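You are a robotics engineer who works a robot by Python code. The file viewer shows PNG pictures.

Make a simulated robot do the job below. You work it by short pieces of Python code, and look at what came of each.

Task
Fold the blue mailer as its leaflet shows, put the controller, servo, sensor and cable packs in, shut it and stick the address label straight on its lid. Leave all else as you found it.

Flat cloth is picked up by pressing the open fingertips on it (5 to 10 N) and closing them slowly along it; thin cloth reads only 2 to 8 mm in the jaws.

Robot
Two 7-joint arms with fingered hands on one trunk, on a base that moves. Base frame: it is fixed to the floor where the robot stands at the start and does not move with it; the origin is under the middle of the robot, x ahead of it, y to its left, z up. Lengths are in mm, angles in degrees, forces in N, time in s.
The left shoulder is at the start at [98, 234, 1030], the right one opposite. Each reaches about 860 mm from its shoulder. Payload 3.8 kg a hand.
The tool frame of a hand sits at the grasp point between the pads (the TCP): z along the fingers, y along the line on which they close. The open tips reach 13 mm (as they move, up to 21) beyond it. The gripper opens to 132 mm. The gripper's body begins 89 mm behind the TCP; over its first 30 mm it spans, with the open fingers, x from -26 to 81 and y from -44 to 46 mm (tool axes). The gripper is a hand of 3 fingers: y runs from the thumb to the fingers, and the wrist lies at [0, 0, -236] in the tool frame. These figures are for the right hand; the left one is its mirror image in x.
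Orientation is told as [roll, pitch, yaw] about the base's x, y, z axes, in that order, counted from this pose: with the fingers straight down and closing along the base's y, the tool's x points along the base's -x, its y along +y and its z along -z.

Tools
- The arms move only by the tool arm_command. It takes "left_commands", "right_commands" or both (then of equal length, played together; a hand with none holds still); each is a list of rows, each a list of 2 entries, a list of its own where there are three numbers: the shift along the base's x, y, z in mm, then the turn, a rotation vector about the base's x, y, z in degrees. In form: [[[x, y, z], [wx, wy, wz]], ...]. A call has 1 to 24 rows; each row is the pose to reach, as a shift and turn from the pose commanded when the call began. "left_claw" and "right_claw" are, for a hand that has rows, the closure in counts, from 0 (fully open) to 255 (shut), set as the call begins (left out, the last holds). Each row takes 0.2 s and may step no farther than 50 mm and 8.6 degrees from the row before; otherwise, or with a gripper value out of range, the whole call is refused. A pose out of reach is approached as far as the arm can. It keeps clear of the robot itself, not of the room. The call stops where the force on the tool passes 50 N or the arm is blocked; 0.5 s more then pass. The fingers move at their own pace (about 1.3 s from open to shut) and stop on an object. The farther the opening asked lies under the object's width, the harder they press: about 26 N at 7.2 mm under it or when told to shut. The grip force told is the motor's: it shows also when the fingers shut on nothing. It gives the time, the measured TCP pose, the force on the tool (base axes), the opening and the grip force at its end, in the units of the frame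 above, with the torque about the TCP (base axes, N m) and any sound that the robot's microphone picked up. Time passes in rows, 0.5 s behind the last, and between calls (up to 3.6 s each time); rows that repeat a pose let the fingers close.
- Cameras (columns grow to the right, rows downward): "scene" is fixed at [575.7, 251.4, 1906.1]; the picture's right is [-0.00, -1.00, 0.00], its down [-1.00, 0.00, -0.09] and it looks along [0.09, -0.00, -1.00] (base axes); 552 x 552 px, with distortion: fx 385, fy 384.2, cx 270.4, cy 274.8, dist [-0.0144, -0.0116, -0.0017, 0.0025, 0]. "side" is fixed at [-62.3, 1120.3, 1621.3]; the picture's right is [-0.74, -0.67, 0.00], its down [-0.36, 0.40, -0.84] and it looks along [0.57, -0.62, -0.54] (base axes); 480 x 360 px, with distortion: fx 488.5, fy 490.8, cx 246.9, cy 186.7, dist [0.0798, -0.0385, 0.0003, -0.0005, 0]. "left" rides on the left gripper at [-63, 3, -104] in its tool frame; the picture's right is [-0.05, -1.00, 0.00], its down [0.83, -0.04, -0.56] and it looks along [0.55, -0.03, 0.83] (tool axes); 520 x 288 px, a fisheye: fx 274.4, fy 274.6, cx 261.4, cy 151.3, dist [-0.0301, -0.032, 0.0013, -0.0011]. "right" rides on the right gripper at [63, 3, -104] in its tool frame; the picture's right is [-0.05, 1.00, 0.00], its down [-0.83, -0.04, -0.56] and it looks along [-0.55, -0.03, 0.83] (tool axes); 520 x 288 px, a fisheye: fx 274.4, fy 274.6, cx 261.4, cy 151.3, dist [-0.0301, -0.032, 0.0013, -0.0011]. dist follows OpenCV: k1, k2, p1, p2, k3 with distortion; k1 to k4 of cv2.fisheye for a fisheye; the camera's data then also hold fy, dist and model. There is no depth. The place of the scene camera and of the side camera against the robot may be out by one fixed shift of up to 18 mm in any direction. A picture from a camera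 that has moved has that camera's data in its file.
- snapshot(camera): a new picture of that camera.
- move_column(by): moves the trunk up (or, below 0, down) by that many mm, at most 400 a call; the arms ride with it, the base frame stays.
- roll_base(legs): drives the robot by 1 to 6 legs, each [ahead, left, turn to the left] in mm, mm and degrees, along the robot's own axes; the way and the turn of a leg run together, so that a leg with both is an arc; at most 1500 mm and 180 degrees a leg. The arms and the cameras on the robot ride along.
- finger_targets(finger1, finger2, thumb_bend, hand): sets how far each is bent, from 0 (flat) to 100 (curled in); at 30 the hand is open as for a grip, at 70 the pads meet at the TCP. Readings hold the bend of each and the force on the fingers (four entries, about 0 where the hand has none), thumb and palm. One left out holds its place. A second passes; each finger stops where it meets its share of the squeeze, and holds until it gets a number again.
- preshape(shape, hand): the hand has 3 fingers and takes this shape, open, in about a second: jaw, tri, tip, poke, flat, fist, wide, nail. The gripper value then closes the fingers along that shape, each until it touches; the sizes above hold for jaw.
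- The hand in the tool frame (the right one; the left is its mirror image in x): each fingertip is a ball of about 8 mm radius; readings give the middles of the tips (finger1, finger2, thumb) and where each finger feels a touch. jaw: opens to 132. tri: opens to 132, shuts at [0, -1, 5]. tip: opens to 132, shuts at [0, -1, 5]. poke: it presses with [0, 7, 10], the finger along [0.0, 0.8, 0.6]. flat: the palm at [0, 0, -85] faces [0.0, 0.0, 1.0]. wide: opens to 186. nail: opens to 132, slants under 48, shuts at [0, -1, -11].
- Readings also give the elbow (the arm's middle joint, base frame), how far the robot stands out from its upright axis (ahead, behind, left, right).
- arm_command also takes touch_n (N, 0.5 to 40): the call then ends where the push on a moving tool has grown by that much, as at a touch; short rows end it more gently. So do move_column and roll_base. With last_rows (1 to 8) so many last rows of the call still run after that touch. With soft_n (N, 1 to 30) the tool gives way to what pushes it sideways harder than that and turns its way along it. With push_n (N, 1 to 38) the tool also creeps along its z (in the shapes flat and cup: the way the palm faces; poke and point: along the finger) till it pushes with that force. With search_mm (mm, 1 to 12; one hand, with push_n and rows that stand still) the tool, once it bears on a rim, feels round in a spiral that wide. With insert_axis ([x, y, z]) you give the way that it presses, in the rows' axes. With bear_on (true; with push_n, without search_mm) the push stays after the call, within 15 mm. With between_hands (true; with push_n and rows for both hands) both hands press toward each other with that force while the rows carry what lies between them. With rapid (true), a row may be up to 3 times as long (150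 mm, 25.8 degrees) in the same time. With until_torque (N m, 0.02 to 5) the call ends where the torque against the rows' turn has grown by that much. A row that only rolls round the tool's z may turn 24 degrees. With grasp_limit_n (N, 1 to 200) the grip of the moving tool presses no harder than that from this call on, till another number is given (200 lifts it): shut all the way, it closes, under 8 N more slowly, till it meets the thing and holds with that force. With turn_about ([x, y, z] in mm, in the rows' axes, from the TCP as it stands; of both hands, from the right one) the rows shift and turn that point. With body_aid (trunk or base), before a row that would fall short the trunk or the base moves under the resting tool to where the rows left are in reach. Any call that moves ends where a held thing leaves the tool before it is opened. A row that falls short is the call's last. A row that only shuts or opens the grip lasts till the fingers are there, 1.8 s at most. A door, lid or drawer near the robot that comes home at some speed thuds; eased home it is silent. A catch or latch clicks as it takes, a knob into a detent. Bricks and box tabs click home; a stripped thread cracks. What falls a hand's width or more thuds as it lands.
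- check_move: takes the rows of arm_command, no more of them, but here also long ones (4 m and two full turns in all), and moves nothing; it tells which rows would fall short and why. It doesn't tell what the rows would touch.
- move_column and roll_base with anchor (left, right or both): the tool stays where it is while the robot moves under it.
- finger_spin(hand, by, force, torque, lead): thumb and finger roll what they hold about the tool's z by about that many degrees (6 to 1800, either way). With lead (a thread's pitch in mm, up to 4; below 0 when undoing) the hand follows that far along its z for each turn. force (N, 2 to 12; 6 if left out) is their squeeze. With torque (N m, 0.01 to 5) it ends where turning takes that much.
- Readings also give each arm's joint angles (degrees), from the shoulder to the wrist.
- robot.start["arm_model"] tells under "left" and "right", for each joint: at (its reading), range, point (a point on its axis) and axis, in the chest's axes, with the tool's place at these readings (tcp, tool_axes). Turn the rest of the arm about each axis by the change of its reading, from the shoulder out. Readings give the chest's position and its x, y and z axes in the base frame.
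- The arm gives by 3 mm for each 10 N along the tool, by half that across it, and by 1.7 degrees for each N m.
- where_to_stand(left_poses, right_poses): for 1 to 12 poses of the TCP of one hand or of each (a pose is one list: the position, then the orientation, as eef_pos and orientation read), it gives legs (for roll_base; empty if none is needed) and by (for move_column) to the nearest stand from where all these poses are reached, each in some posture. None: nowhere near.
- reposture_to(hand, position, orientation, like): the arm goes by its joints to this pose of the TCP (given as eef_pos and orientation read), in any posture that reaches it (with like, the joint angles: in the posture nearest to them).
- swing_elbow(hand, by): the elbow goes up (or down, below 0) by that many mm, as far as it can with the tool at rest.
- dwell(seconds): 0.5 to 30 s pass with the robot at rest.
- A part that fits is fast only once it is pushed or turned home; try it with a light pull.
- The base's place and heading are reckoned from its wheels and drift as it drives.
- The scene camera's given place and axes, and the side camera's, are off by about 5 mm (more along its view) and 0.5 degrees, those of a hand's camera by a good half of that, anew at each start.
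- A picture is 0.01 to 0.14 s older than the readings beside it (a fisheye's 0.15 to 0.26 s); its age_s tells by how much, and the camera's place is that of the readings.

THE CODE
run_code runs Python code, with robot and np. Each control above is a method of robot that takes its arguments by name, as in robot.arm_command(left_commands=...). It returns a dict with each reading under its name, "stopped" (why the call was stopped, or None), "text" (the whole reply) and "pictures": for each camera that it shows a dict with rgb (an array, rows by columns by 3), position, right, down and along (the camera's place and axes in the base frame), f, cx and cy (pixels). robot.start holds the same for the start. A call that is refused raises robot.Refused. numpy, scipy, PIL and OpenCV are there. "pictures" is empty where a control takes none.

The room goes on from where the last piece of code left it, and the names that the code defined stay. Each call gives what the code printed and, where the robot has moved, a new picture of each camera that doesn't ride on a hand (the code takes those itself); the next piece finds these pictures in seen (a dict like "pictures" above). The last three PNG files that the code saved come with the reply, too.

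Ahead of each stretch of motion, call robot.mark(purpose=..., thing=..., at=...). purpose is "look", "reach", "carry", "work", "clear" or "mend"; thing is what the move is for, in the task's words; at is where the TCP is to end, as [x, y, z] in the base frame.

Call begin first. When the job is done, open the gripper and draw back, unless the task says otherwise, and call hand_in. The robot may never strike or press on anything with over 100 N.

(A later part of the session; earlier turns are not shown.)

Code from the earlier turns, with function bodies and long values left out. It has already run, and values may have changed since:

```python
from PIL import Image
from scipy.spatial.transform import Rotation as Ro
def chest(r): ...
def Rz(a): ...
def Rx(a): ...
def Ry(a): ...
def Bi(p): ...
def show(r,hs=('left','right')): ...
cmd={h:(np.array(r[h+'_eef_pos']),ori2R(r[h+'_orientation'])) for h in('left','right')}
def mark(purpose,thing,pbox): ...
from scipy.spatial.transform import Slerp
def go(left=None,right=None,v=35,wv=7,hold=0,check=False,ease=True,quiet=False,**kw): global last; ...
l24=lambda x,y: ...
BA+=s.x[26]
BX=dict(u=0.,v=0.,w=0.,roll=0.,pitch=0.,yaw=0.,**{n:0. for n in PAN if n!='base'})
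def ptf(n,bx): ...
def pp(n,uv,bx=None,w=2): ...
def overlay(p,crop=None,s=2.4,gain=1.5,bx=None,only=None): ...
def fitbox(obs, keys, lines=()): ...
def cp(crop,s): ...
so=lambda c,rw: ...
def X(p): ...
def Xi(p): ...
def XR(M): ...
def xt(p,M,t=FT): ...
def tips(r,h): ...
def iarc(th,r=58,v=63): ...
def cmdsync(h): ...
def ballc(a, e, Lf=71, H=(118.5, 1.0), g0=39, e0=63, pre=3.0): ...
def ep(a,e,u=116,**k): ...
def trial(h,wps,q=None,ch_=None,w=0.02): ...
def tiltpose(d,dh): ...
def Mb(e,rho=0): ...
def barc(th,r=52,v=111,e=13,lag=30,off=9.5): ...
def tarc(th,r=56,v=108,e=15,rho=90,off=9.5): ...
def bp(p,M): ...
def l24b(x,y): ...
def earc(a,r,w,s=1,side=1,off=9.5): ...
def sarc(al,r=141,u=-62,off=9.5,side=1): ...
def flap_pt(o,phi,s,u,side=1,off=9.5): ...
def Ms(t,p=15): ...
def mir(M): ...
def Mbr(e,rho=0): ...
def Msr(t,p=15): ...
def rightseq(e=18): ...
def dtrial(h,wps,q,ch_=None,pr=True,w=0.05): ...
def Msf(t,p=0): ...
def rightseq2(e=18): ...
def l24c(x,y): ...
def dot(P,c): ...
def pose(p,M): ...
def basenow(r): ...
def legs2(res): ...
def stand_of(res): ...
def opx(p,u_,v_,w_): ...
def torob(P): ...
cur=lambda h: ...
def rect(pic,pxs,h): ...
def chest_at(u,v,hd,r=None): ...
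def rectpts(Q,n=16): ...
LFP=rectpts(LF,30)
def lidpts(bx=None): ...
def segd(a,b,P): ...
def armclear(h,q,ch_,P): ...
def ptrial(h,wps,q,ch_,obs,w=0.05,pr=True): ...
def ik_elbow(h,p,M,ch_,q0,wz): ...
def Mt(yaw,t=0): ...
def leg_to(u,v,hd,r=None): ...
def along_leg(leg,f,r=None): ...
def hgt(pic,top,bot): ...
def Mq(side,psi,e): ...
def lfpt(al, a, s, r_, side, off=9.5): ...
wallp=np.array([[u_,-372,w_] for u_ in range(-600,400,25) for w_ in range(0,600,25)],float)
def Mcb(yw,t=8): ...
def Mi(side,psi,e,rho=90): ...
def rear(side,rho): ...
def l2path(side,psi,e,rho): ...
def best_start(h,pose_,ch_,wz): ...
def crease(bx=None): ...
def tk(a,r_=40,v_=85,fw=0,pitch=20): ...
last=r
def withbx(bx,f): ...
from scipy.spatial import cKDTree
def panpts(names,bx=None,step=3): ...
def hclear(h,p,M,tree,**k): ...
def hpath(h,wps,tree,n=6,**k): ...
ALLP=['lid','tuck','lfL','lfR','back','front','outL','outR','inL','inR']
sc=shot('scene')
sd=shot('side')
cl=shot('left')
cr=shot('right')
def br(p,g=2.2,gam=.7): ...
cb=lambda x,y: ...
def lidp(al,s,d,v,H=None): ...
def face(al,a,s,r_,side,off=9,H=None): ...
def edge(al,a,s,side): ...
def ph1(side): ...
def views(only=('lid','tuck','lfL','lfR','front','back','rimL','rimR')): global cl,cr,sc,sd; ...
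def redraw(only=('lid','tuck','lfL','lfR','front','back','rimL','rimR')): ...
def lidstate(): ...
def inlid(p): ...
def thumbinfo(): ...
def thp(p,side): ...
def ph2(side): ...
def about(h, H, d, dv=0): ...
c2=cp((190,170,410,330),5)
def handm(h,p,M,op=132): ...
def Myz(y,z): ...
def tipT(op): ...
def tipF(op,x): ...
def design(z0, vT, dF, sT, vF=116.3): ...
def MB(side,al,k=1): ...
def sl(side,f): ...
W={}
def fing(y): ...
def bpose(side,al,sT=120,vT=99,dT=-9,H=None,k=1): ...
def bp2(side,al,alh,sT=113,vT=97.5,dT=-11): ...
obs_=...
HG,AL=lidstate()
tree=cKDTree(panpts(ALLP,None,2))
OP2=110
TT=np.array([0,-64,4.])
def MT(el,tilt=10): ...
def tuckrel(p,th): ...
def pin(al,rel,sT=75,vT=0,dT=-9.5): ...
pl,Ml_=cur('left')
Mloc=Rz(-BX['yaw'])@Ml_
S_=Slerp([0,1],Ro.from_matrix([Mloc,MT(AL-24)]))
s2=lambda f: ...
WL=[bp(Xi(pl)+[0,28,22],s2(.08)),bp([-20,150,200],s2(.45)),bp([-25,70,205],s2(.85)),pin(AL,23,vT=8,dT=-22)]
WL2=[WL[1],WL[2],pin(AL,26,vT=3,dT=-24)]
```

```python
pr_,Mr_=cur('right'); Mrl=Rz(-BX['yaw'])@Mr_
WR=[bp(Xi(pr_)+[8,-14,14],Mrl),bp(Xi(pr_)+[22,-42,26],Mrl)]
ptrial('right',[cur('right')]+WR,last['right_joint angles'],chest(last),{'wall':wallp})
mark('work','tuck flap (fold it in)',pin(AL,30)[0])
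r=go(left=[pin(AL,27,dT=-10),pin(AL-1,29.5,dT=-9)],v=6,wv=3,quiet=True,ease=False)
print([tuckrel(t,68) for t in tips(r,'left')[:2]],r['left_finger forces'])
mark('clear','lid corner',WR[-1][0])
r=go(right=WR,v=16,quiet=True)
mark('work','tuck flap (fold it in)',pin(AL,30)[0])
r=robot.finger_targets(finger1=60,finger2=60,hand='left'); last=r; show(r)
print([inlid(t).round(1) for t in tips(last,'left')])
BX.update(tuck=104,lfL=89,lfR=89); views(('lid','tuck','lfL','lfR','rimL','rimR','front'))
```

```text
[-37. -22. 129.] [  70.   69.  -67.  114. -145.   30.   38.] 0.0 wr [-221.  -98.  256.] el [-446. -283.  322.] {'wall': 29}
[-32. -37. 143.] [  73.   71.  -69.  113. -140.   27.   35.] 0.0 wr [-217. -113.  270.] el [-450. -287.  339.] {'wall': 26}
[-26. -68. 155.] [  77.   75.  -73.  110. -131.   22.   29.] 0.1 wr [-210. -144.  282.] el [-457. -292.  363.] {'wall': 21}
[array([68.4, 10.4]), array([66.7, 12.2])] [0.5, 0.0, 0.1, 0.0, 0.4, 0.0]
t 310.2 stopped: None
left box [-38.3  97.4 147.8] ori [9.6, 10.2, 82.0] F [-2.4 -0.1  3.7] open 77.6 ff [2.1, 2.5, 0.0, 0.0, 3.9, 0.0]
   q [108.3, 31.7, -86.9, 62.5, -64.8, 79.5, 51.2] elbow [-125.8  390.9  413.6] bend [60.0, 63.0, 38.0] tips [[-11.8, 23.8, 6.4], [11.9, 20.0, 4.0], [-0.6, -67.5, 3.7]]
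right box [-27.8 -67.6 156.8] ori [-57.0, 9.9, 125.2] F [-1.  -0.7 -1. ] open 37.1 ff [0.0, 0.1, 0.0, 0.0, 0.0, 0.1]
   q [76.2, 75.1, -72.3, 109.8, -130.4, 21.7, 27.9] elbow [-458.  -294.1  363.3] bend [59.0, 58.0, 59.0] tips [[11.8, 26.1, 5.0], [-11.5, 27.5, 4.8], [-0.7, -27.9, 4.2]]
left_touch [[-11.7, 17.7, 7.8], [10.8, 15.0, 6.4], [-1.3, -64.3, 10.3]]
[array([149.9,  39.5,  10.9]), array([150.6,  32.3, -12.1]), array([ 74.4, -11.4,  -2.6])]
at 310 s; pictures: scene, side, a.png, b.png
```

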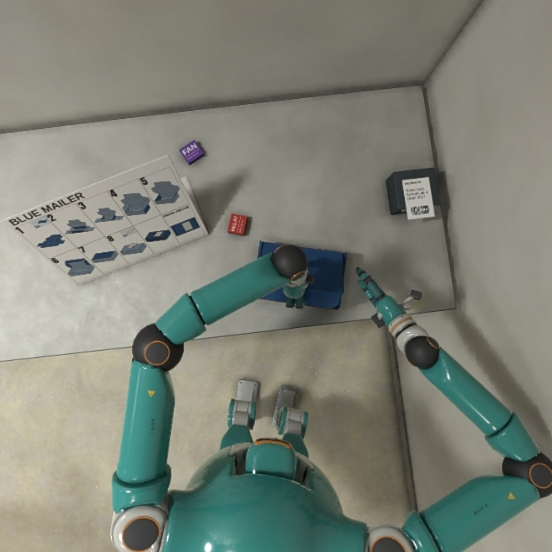

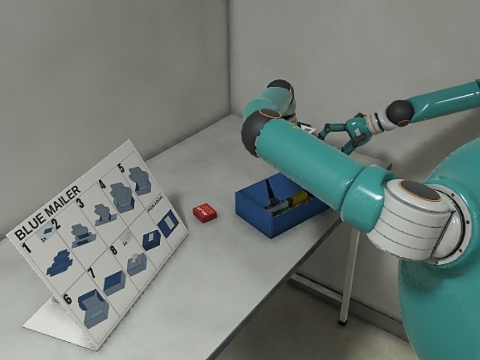

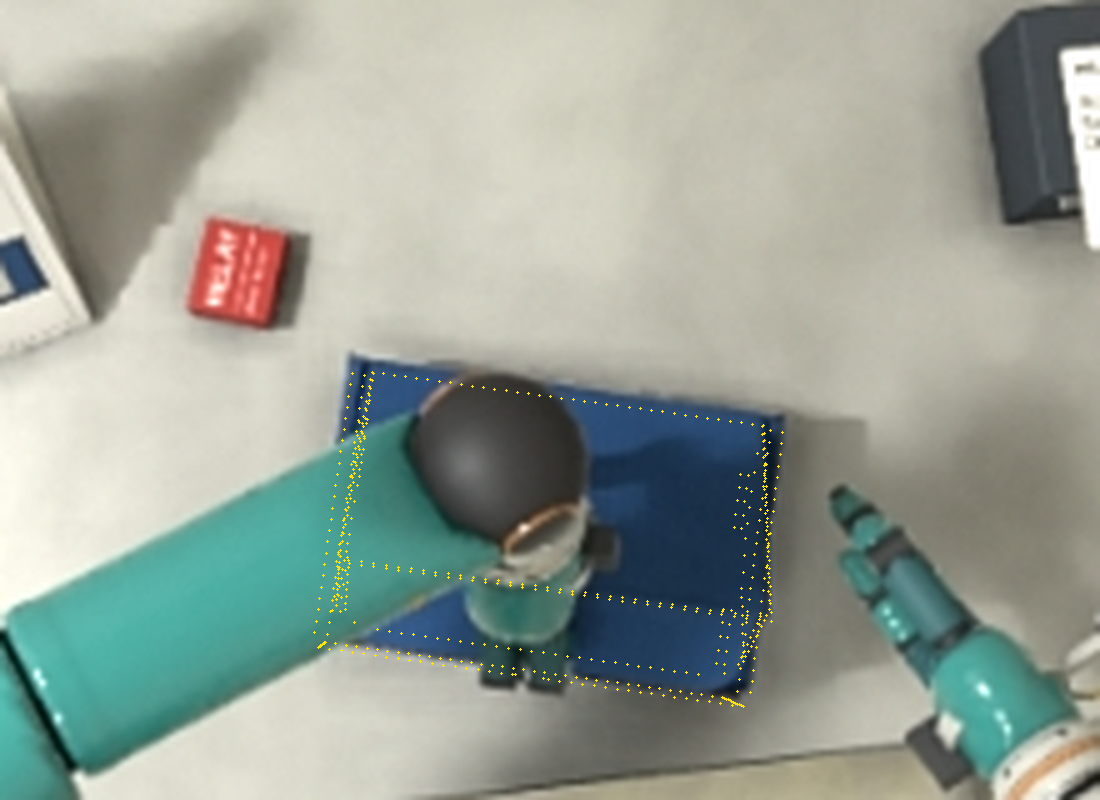

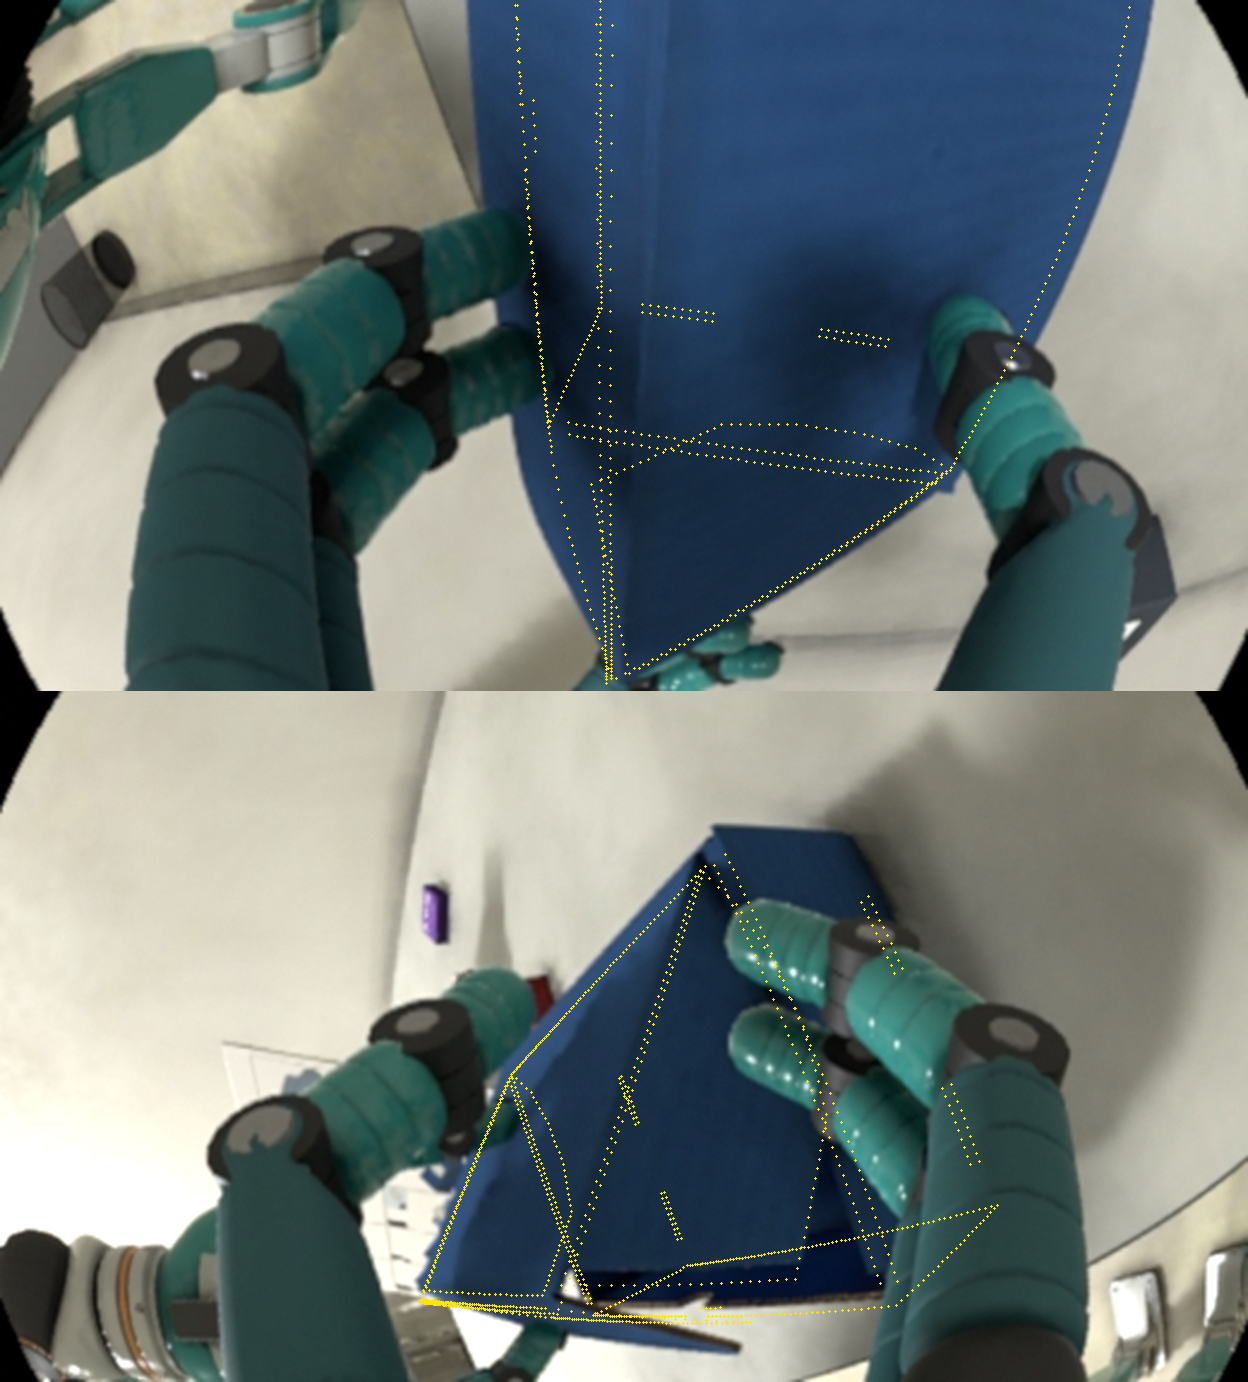

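```python
obs_=[(cl,'lid',(302,-110),l24(624,680)),(cl,'back',(152,-120),l24(953,488)),(cr,'back',(152,-120),l24b(714,826)),(cr,'base',(78,-121),l24b(851,833)),(cr,'lid',(153,-110),l24b(697,855)),(cr,'lid',(302,110),l24b(417,1280)),(cr,'tuck',(370,-90),l24b(740,1349)),(cr,'lfR',(272,-176),l24b(808,1268)),(cr,'front',(-152,-10),l24b(712,1304)),
(sc,'back',(152,120),c2(349,354)),(sc,'back',(152,-120),c2(785,414)),(sc,'front',(-152,-118),c2(746,695))]
lines=[(cl,'tuck',(371,80),(371,-80),l24(*p_)) for p_ in((468,2),(480,180),(515,460))]+[(cl,'lid',(302,80),(302,-80),l24(*p_)) for p_ in((668,2),(634,540))]+[(cl,'back',(152,80),(152,-80),l24(*p_)) for p_ in((1152,2),(1042,328))]+[(cr,'front',(-152,80),(-152,-80),l24b(*p_)) for p_ in((640,1311),(870,1299))]
fitbox(obs_,['u','v','yaw','lid','front','back','tuck'],lines)
print(lidstate(),[inlid(t).round(1) for t in tips(last,'left')],[tuckrel(t,BX['tuck']) for t in tips(last,'left')[:2]])
print('front top inner',Xi(pp('front',(-152,0))).round(1),'tuck tip',Xi(pp('tuck',(371,0),w=0)).round(1))
redraw(('lid','tuck','lfL','lfR','rimL','rimR','front'))
Image.fromarray(overlay(sd,(225,150,345,250),8,1.8,only=['lid','tuck','front','lfL','outL'])).save('c.png')
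```

```text
{'u': 5.0, 'v': 85.0, 'yaw': -14.7, 'lid': 50.9, 'front': 84.9, 'back': 89.7, 'tuck': 89.7} res [-0.1  0.1 -0.2  0.6  0.6  2.2 -0.3  0.1  1.5 -2.6  1.3  4.1 -0.7  2.7 -4.5 -4.2 -2.6  1.6  2.2  0.3  0.4  0.7 -0.1  1.1 -0.3  0.6  1.4 -0.3  0.   0.2  1.
  1.2  0.1]
(array([77.4, -0. , 76. ]), np.float64(39.467687136520475)) [array([156.4,  41.4,  12. ]), array([156.8,  34.2, -11. ]), array([79.9, -8.1, -0.7])] [array([41.5,  6.1]), array([34.2,  6.6])]
front top inner [-82.6  -0.   75.8] tuck tip [-83.3   0.  119. ]
at 310 s; pictures: a.png, b.png, c.png
```

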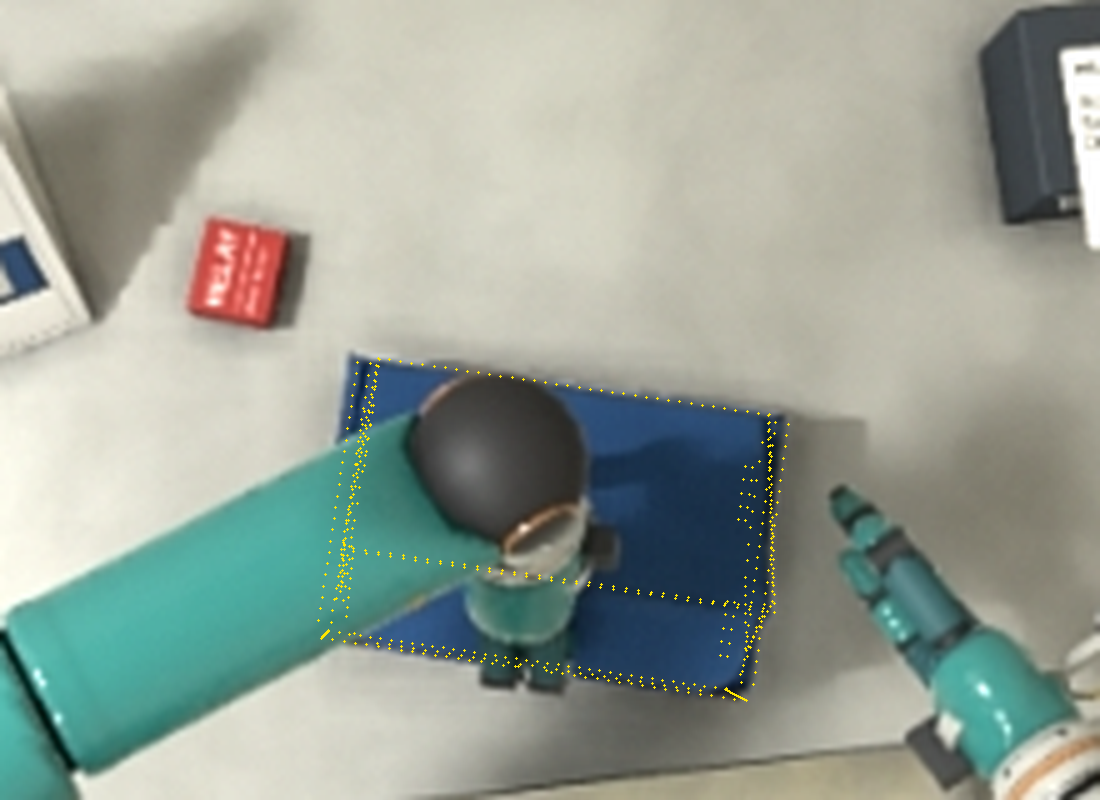

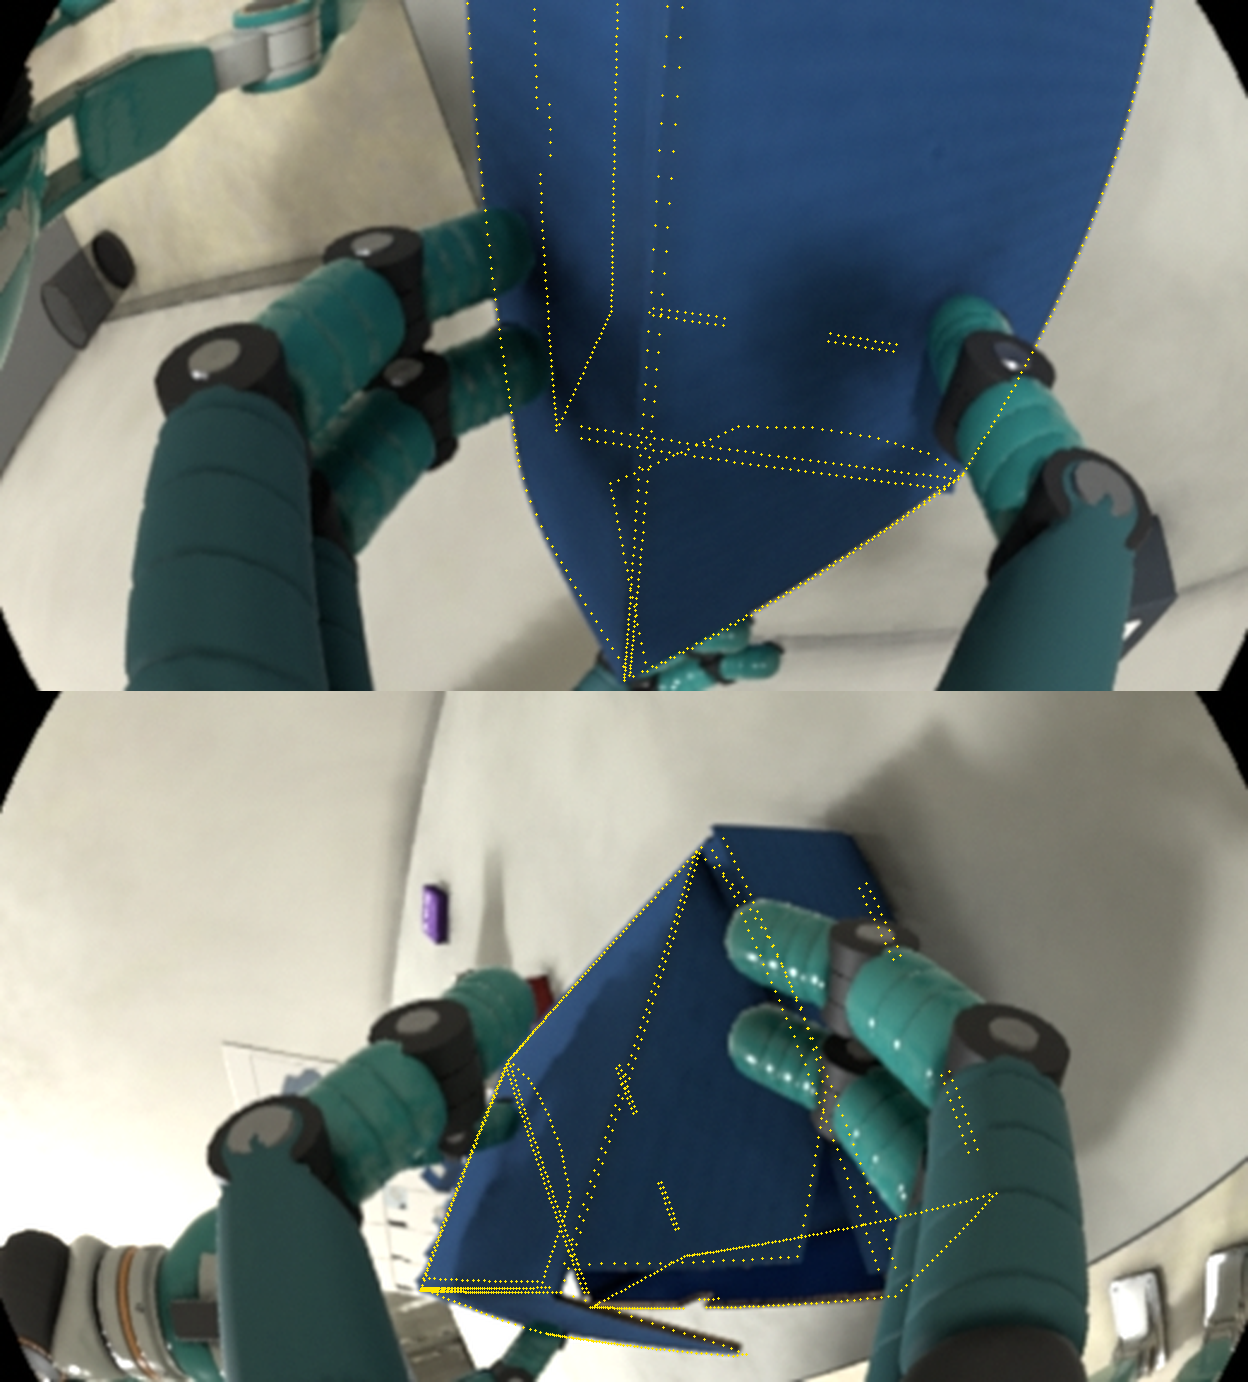

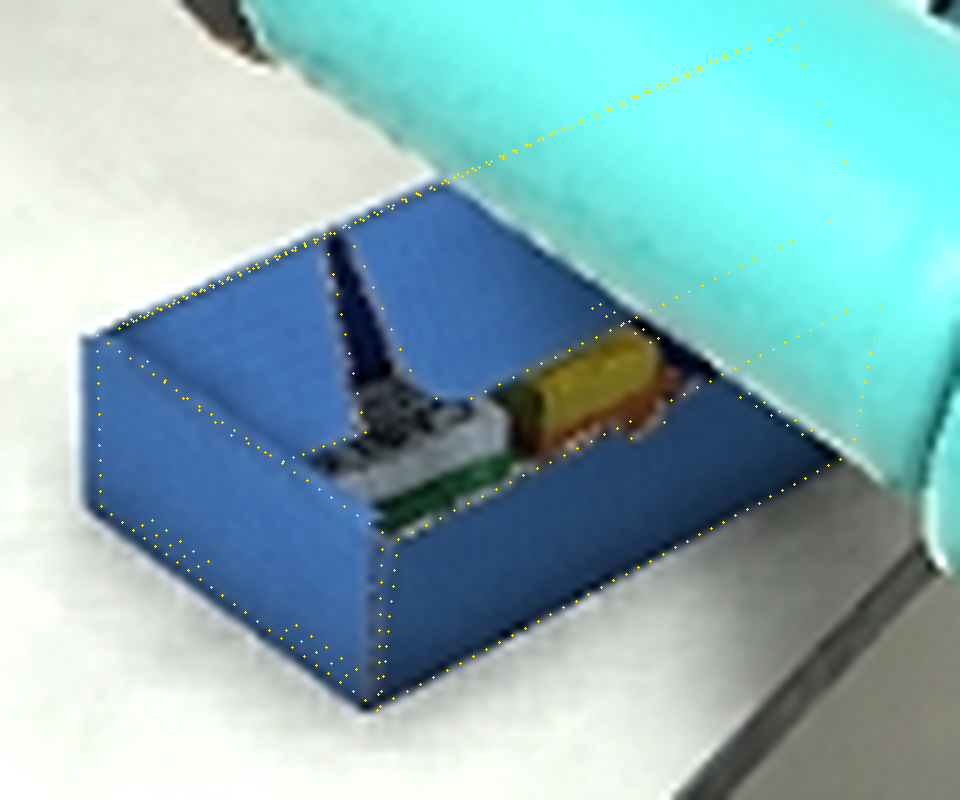

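```python
r=robot.finger_targets(finger1=68,finger2=68,hand='left'); last=r; show(r,['left'])
def rot_hinge(h,H,d,sh=(0,0,0)):
    p,M=Bi(cmd[h][0]),Rz(-BA)@cmd[h][1]; pl=Xi(p); Ml=Rz(-BX['yaw'])@M
    return bp(H+Ry(-d)@(pl-H)+sh,Ry(-d)@Ml)
HG=lidstate()[0]+[2,0,0]
wl=[rot_hinge('left',HG,d) for d in(4,8)]
mark('work','lid (lower it, tuck held in)',wl[-1][0])
r=go(left=wl,v=5,wv=3)
BX.update(tuck=103,lid=BX['lid']+8.5); views(('lid','tuck','lfL','lfR','rimL','rimR','front'))
Image.fromarray(overlay(sd,(225,150,345,250),8,1.8,only=['lid','tuck','front','lfL','outL'])).save('c.png')
```

```text
t 311.2 stopped: None
left box [-38.   97.6 147.9] ori [9.7, 10.2, 82.0] F [-1.   0.7  2.2] open 74.2 ff [2.8, 1.7, 0.1, 0.0, 2.8, 0.1]
   q [108.3, 31.7, -86.9, 62.4, -64.8, 79.6, 51.1] elbow [-125.8  390.9  413.6] bend [61.0, 62.0, 38.0] tips [[-12.0, 20.9, 7.9], [12.4, 19.9, 7.5], [0.0, -67.4, 4.1]]
left_touch [[-12.3, 15.8, 9.9], [12.2, 13.0, 10.5], [-1.4, -64.1, 10.0]]
t 312.7 stopped: None
left box [-45.9  99.3 129.9] ori [1.7, 10.3, 80.5] F [-2.1 -0.2  3.4] open 73.5 ff [2.6, 1.4, 0.0, 0.1, 3.7, 0.0]
   q [108.5, 36.3, -89.5, 76.4, -72.6, 69.5, 59.7] elbow [-118.6  415.1  419.9] bend [62.0, 62.0, 38.0] tips [[-12.0, 20.9, 7.9], [12.0, 19.2, 8.1], [0.0, -67.4, 4.1]]
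left_touch [[-12.0, 15.0, 10.3], [11.0, 12.4, 10.5], [-0.5, -62.9, 10.0]]
at 313 s; pictures: scene, side, a.png, b.png, c.png
```

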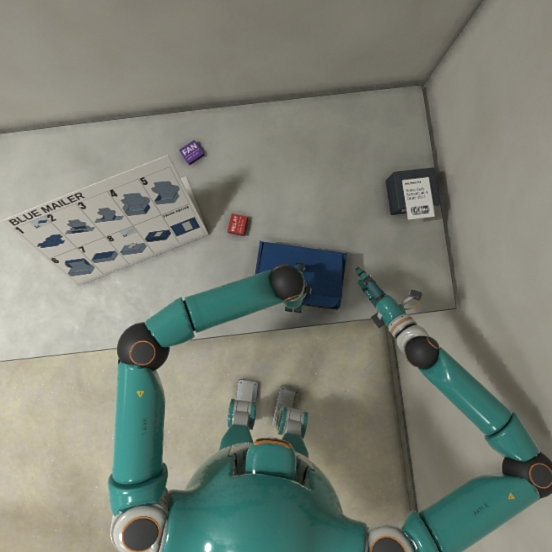

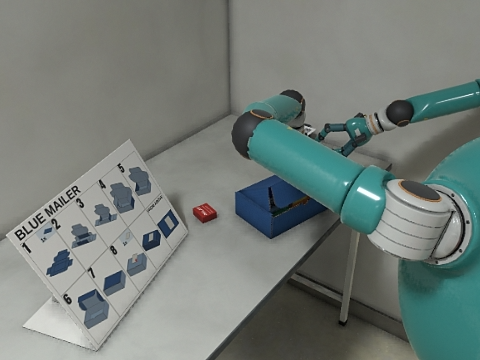

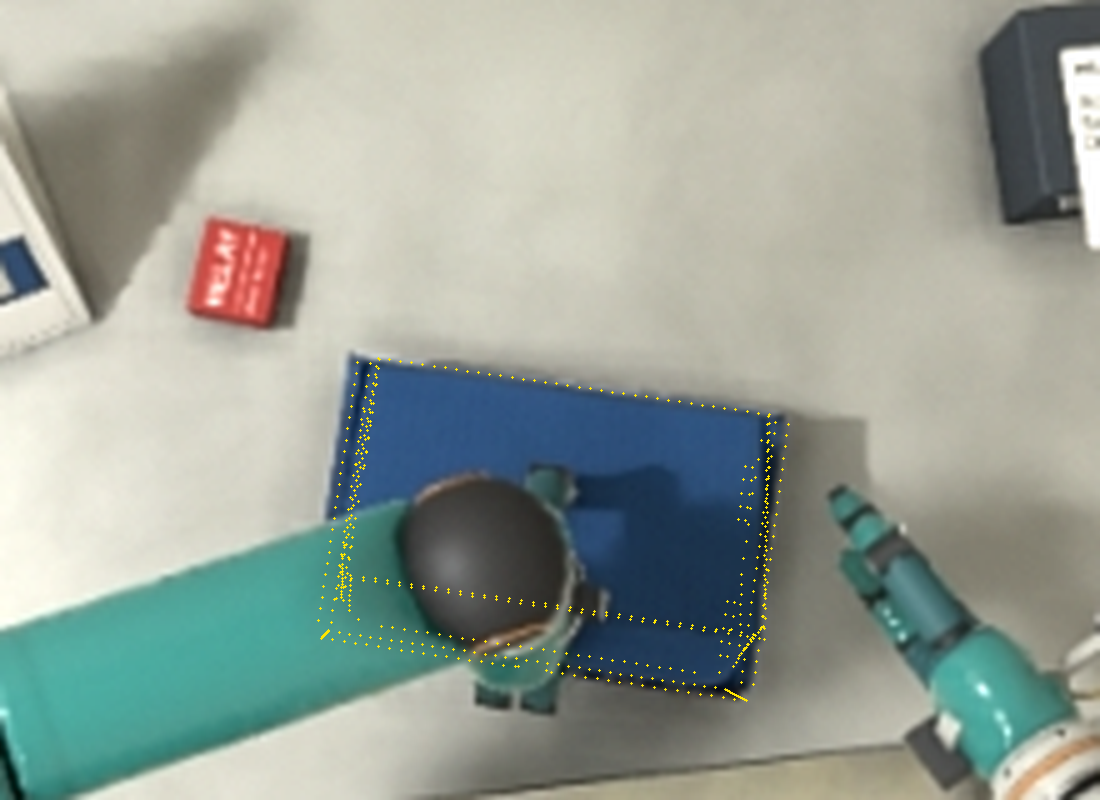

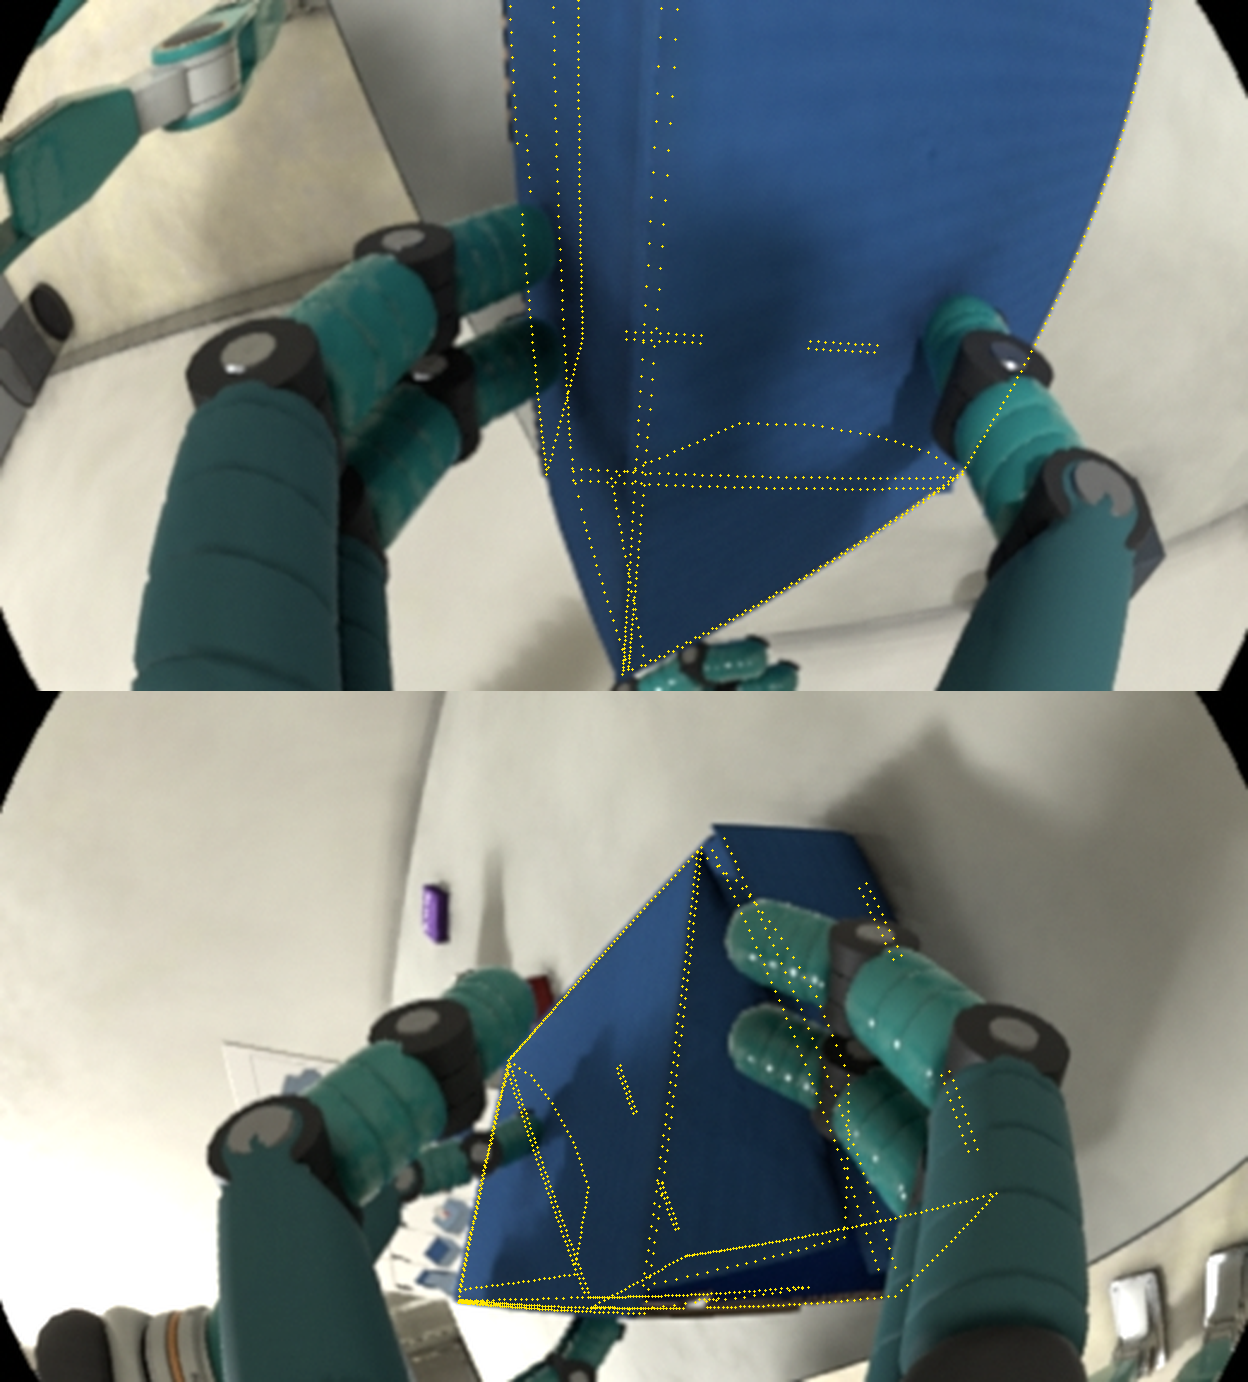

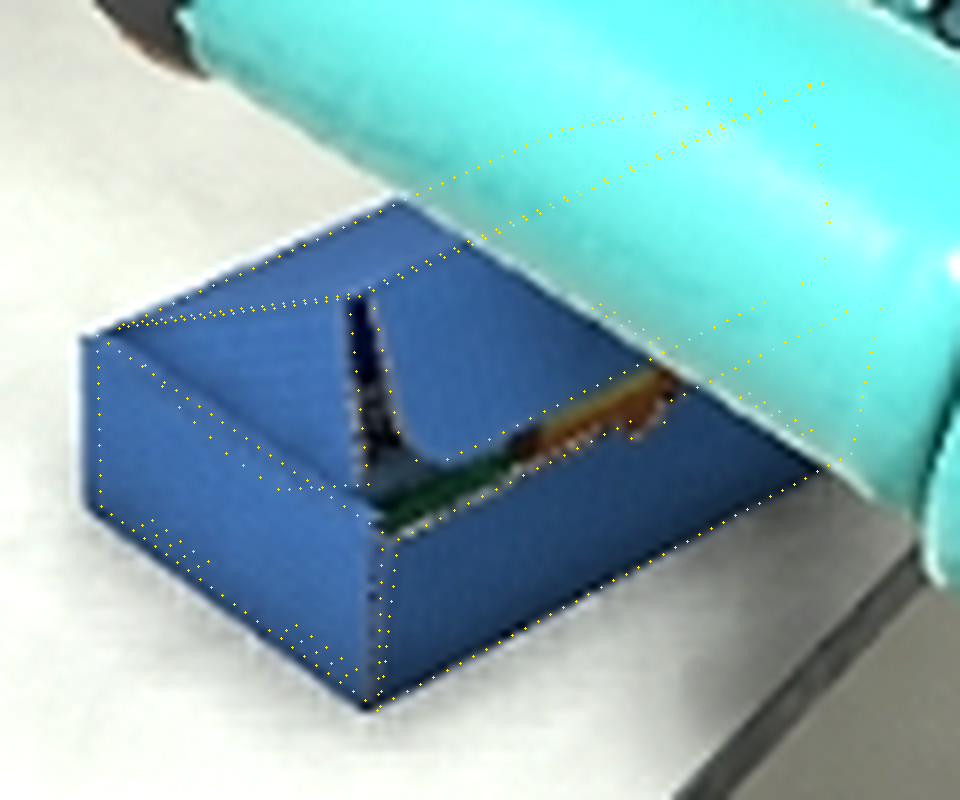

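```python
a=Image.fromarray(br(cr,2.5)).crop((170,200,390,288)).resize((1320,528),Image.LANCZOS)
b=Image.fromarray(br(cl,2.5)).crop((170,0,390,130)).resize((1320,780),Image.LANCZOS)
Image.fromarray(np.vstack([np.array(a),np.array(b)])).save('c.png')
obs_=[(cl,'lid',(302,-110),l24(622,678)),(cl,'back',(152,-120),l24(951,488)),(cr,'back',(152,-120),l24b(714,826)),(cr,'base',(78,-121),l24b(851,833)),(cr,'lid',(153,-110),l24b(697,855)),(cr,'lid',(302,110),l24b(455,1295)),(cr,'tuck',(370,-90),l24b(801,1306)),
(sc,'back',(152,120),c2(349,353)),(sc,'back',(152,-120),c2(785,413)),(sc,'front',(-152,-118),c2(746,695))]
lines=[(cl,'tuck',(371,80),(371,-80),l24(*p_)) for p_ in((517,170),(548,490))]+[(cl,'back',(152,80),(152,-80),l24(*p_)) for p_ in((1151,2),(1036,328))]+[(cl,'front',(-152,80),(-152,-80),l24(*p_)) for p_ in((509,20),(512,120))]
fitbox(obs_,['u','v','yaw','lid','front','back','tuck'],lines)
print(lidstate(),[inlid(t).round(1) for t in tips(last,'left')],[tuckrel(t,BX['tuck']) for t in tips(last,'left')[:2]])
print('front top inner',Xi(pp('front',(-152,0))).round(1),'tuck tip',Xi(pp('tuck',(371,0),w=0)).round(1))
def entry(th):
    bx=dict(BX); bx['tuck']=th
    for l in np.arange(50,80,.1):
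        bx['lid']=l; t=Xi(pp('tuck',(371,0),bx,w=0))
        if t[2]<76: return round(180-BX['back']-l,1),t[0].round(1)
print([(th,entry(th)) for th in(95,98,101,104)])
```

```text
{'u': 4.7, 'v': 85.1, 'yaw': -14.5, 'lid': 58.9, 'front': 84.9, 'back': 89.8, 'tuck': 96.4} res [ 0.6 -0.8  0.4 -0.1  0.6  2.5 -0.4  0.2  1.6 -2.3  1.   3.2 -1.3  2.5  2.1  0.8  0.3  0.9  0.   1.1  0.4  0.4 -0.3  2.5 -0.3  0.6]
(array([77.3,  0. , 76. ]), np.float64(31.31454012076695)) [array([152. ,  40.3,  12. ]), array([153.1,  36.2, -11.6]), array([78.4, -8.3, -1.6])] [array([39.8,  6.4]), array([35.6,  7.1])]
front top inner [-82.6  -0.   75.8] tuck tip [-80.9  -0.   91.8]
[(95, (np.float64(25.3), np.float64(-83.2))), (98, (np.float64(25.8), np.float64(-79.8))), (101, (np.float64(26.2), np.float64(-76.4))), (104, (np.float64(26.5), np.float64(-72.9)))]
at 313 s; pictures: c.png
```

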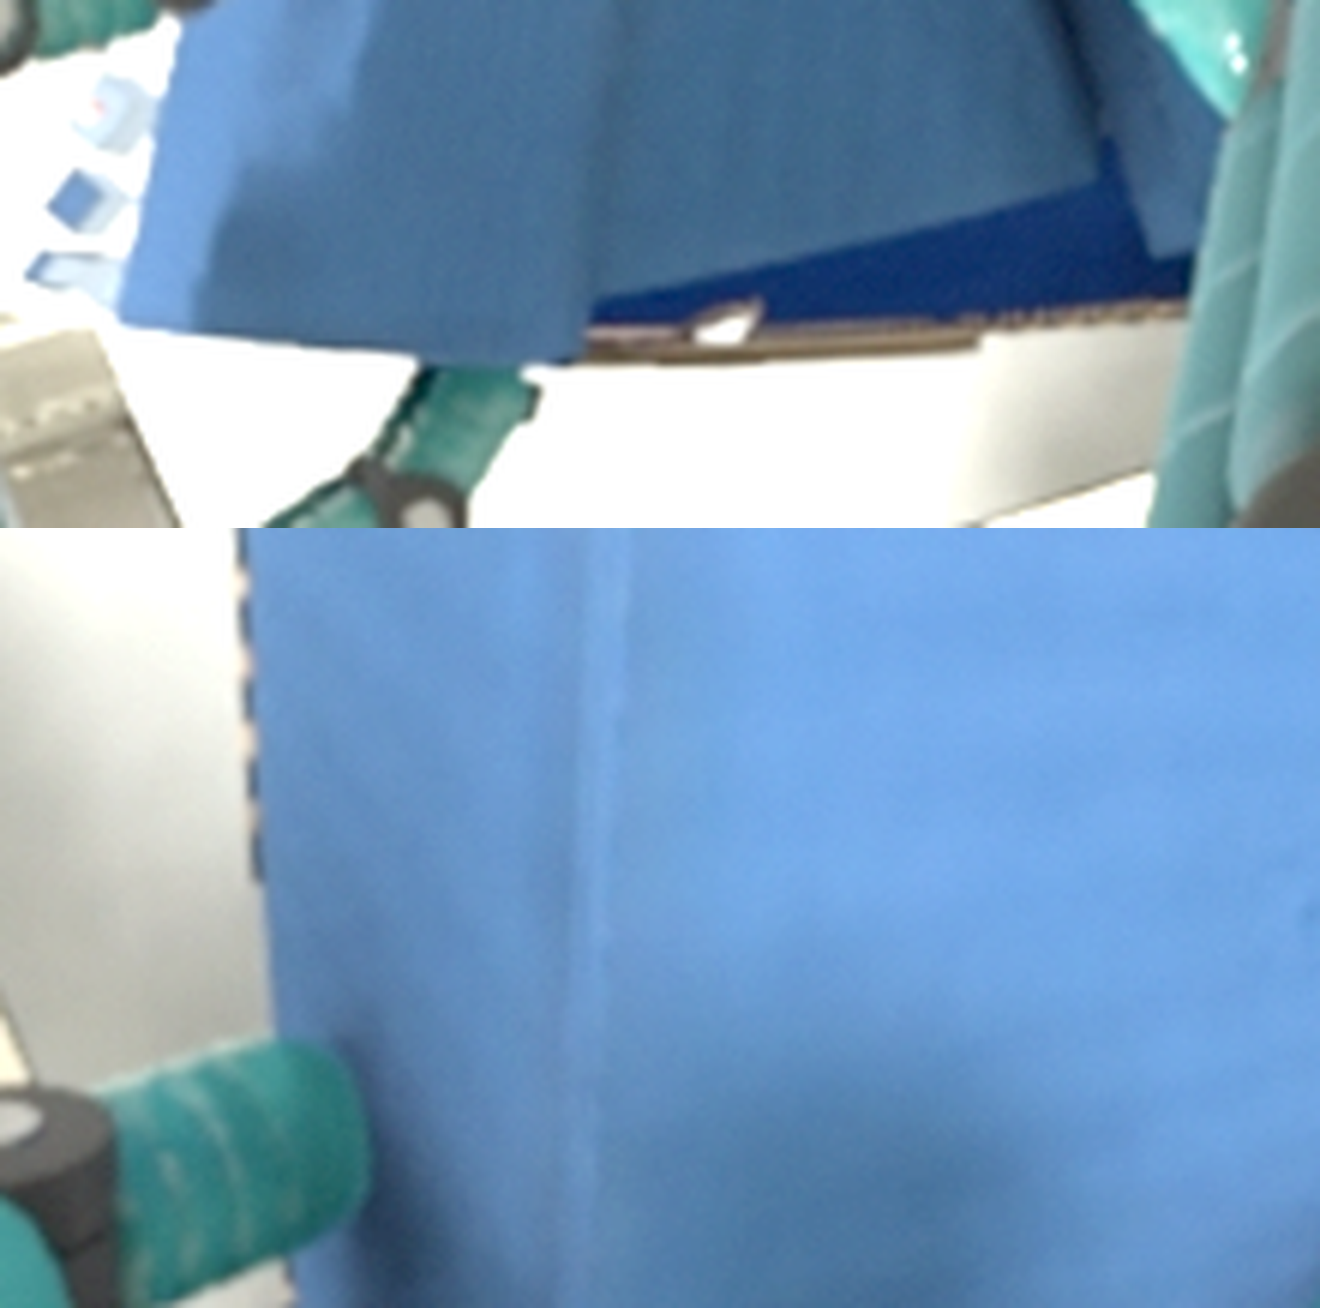

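```python
HG,AL=lidstate()
def slide_pin(ds,rot,dal):
    p,M=Bi(cmd['left'][0]),Rz(-BA)@cmd['left'][1]; Ml=Rz(-BX['yaw'])@M; T0=np.array([0,-67.4,4.1]); t=Xi(p)+Ml@T0
    A=np.radians(AL); t=t+ds*np.array([-np.cos(A),0,np.sin(A)]); Ml=Ry(rot)@Ml; pl=t-Ml@T0
    return bp(HG+Ry(-dal)@(pl-HG),Ry(-dal)@Ml)
wl=[slide_pin(-7.5,1.6,0),slide_pin(-7.5,1.6,2.5)]
mark('work','tuck flap (fold it in)',wl[-1][0])
r=go(left=wl,v=4,wv=2,ease=False)
BX.update(tuck=104,lid=BX['lid']+2.5); views(('lid','tuck','lfL','lfR','rimL','rimR','front'))
Image.fromarray(overlay(sd,(225,150,345,250),8,1.8,only=['lid','tuck','front','lfL','outL'])).save('c.png')
```

```text
t 313.9 stopped: None
left box [-42.7  99.  123.2] ori [0.1, 10.3, 80.4] F [-2.6  0.4  4.4] open 73.4 ff [2.3, 1.6, 0.0, 0.0, 5.1, 0.1]
   q [108.1, 36.2, -90.0, 76.6, -74.1, 68.0, 60.0] elbow [-121.6  418.4  419.5] bend [61.0, 62.0, 39.0] tips [[-12.0, 20.9, 7.9], [12.6, 19.2, 8.4], [0.0, -67.4, 4.1]]
left_touch [[-11.2, 15.3, 10.7], [10.7, 13.2, 10.8], [-0.8, -63.7, 10.2]]
at 314 s; pictures: scene, side, a.png, b.png, c.png
```

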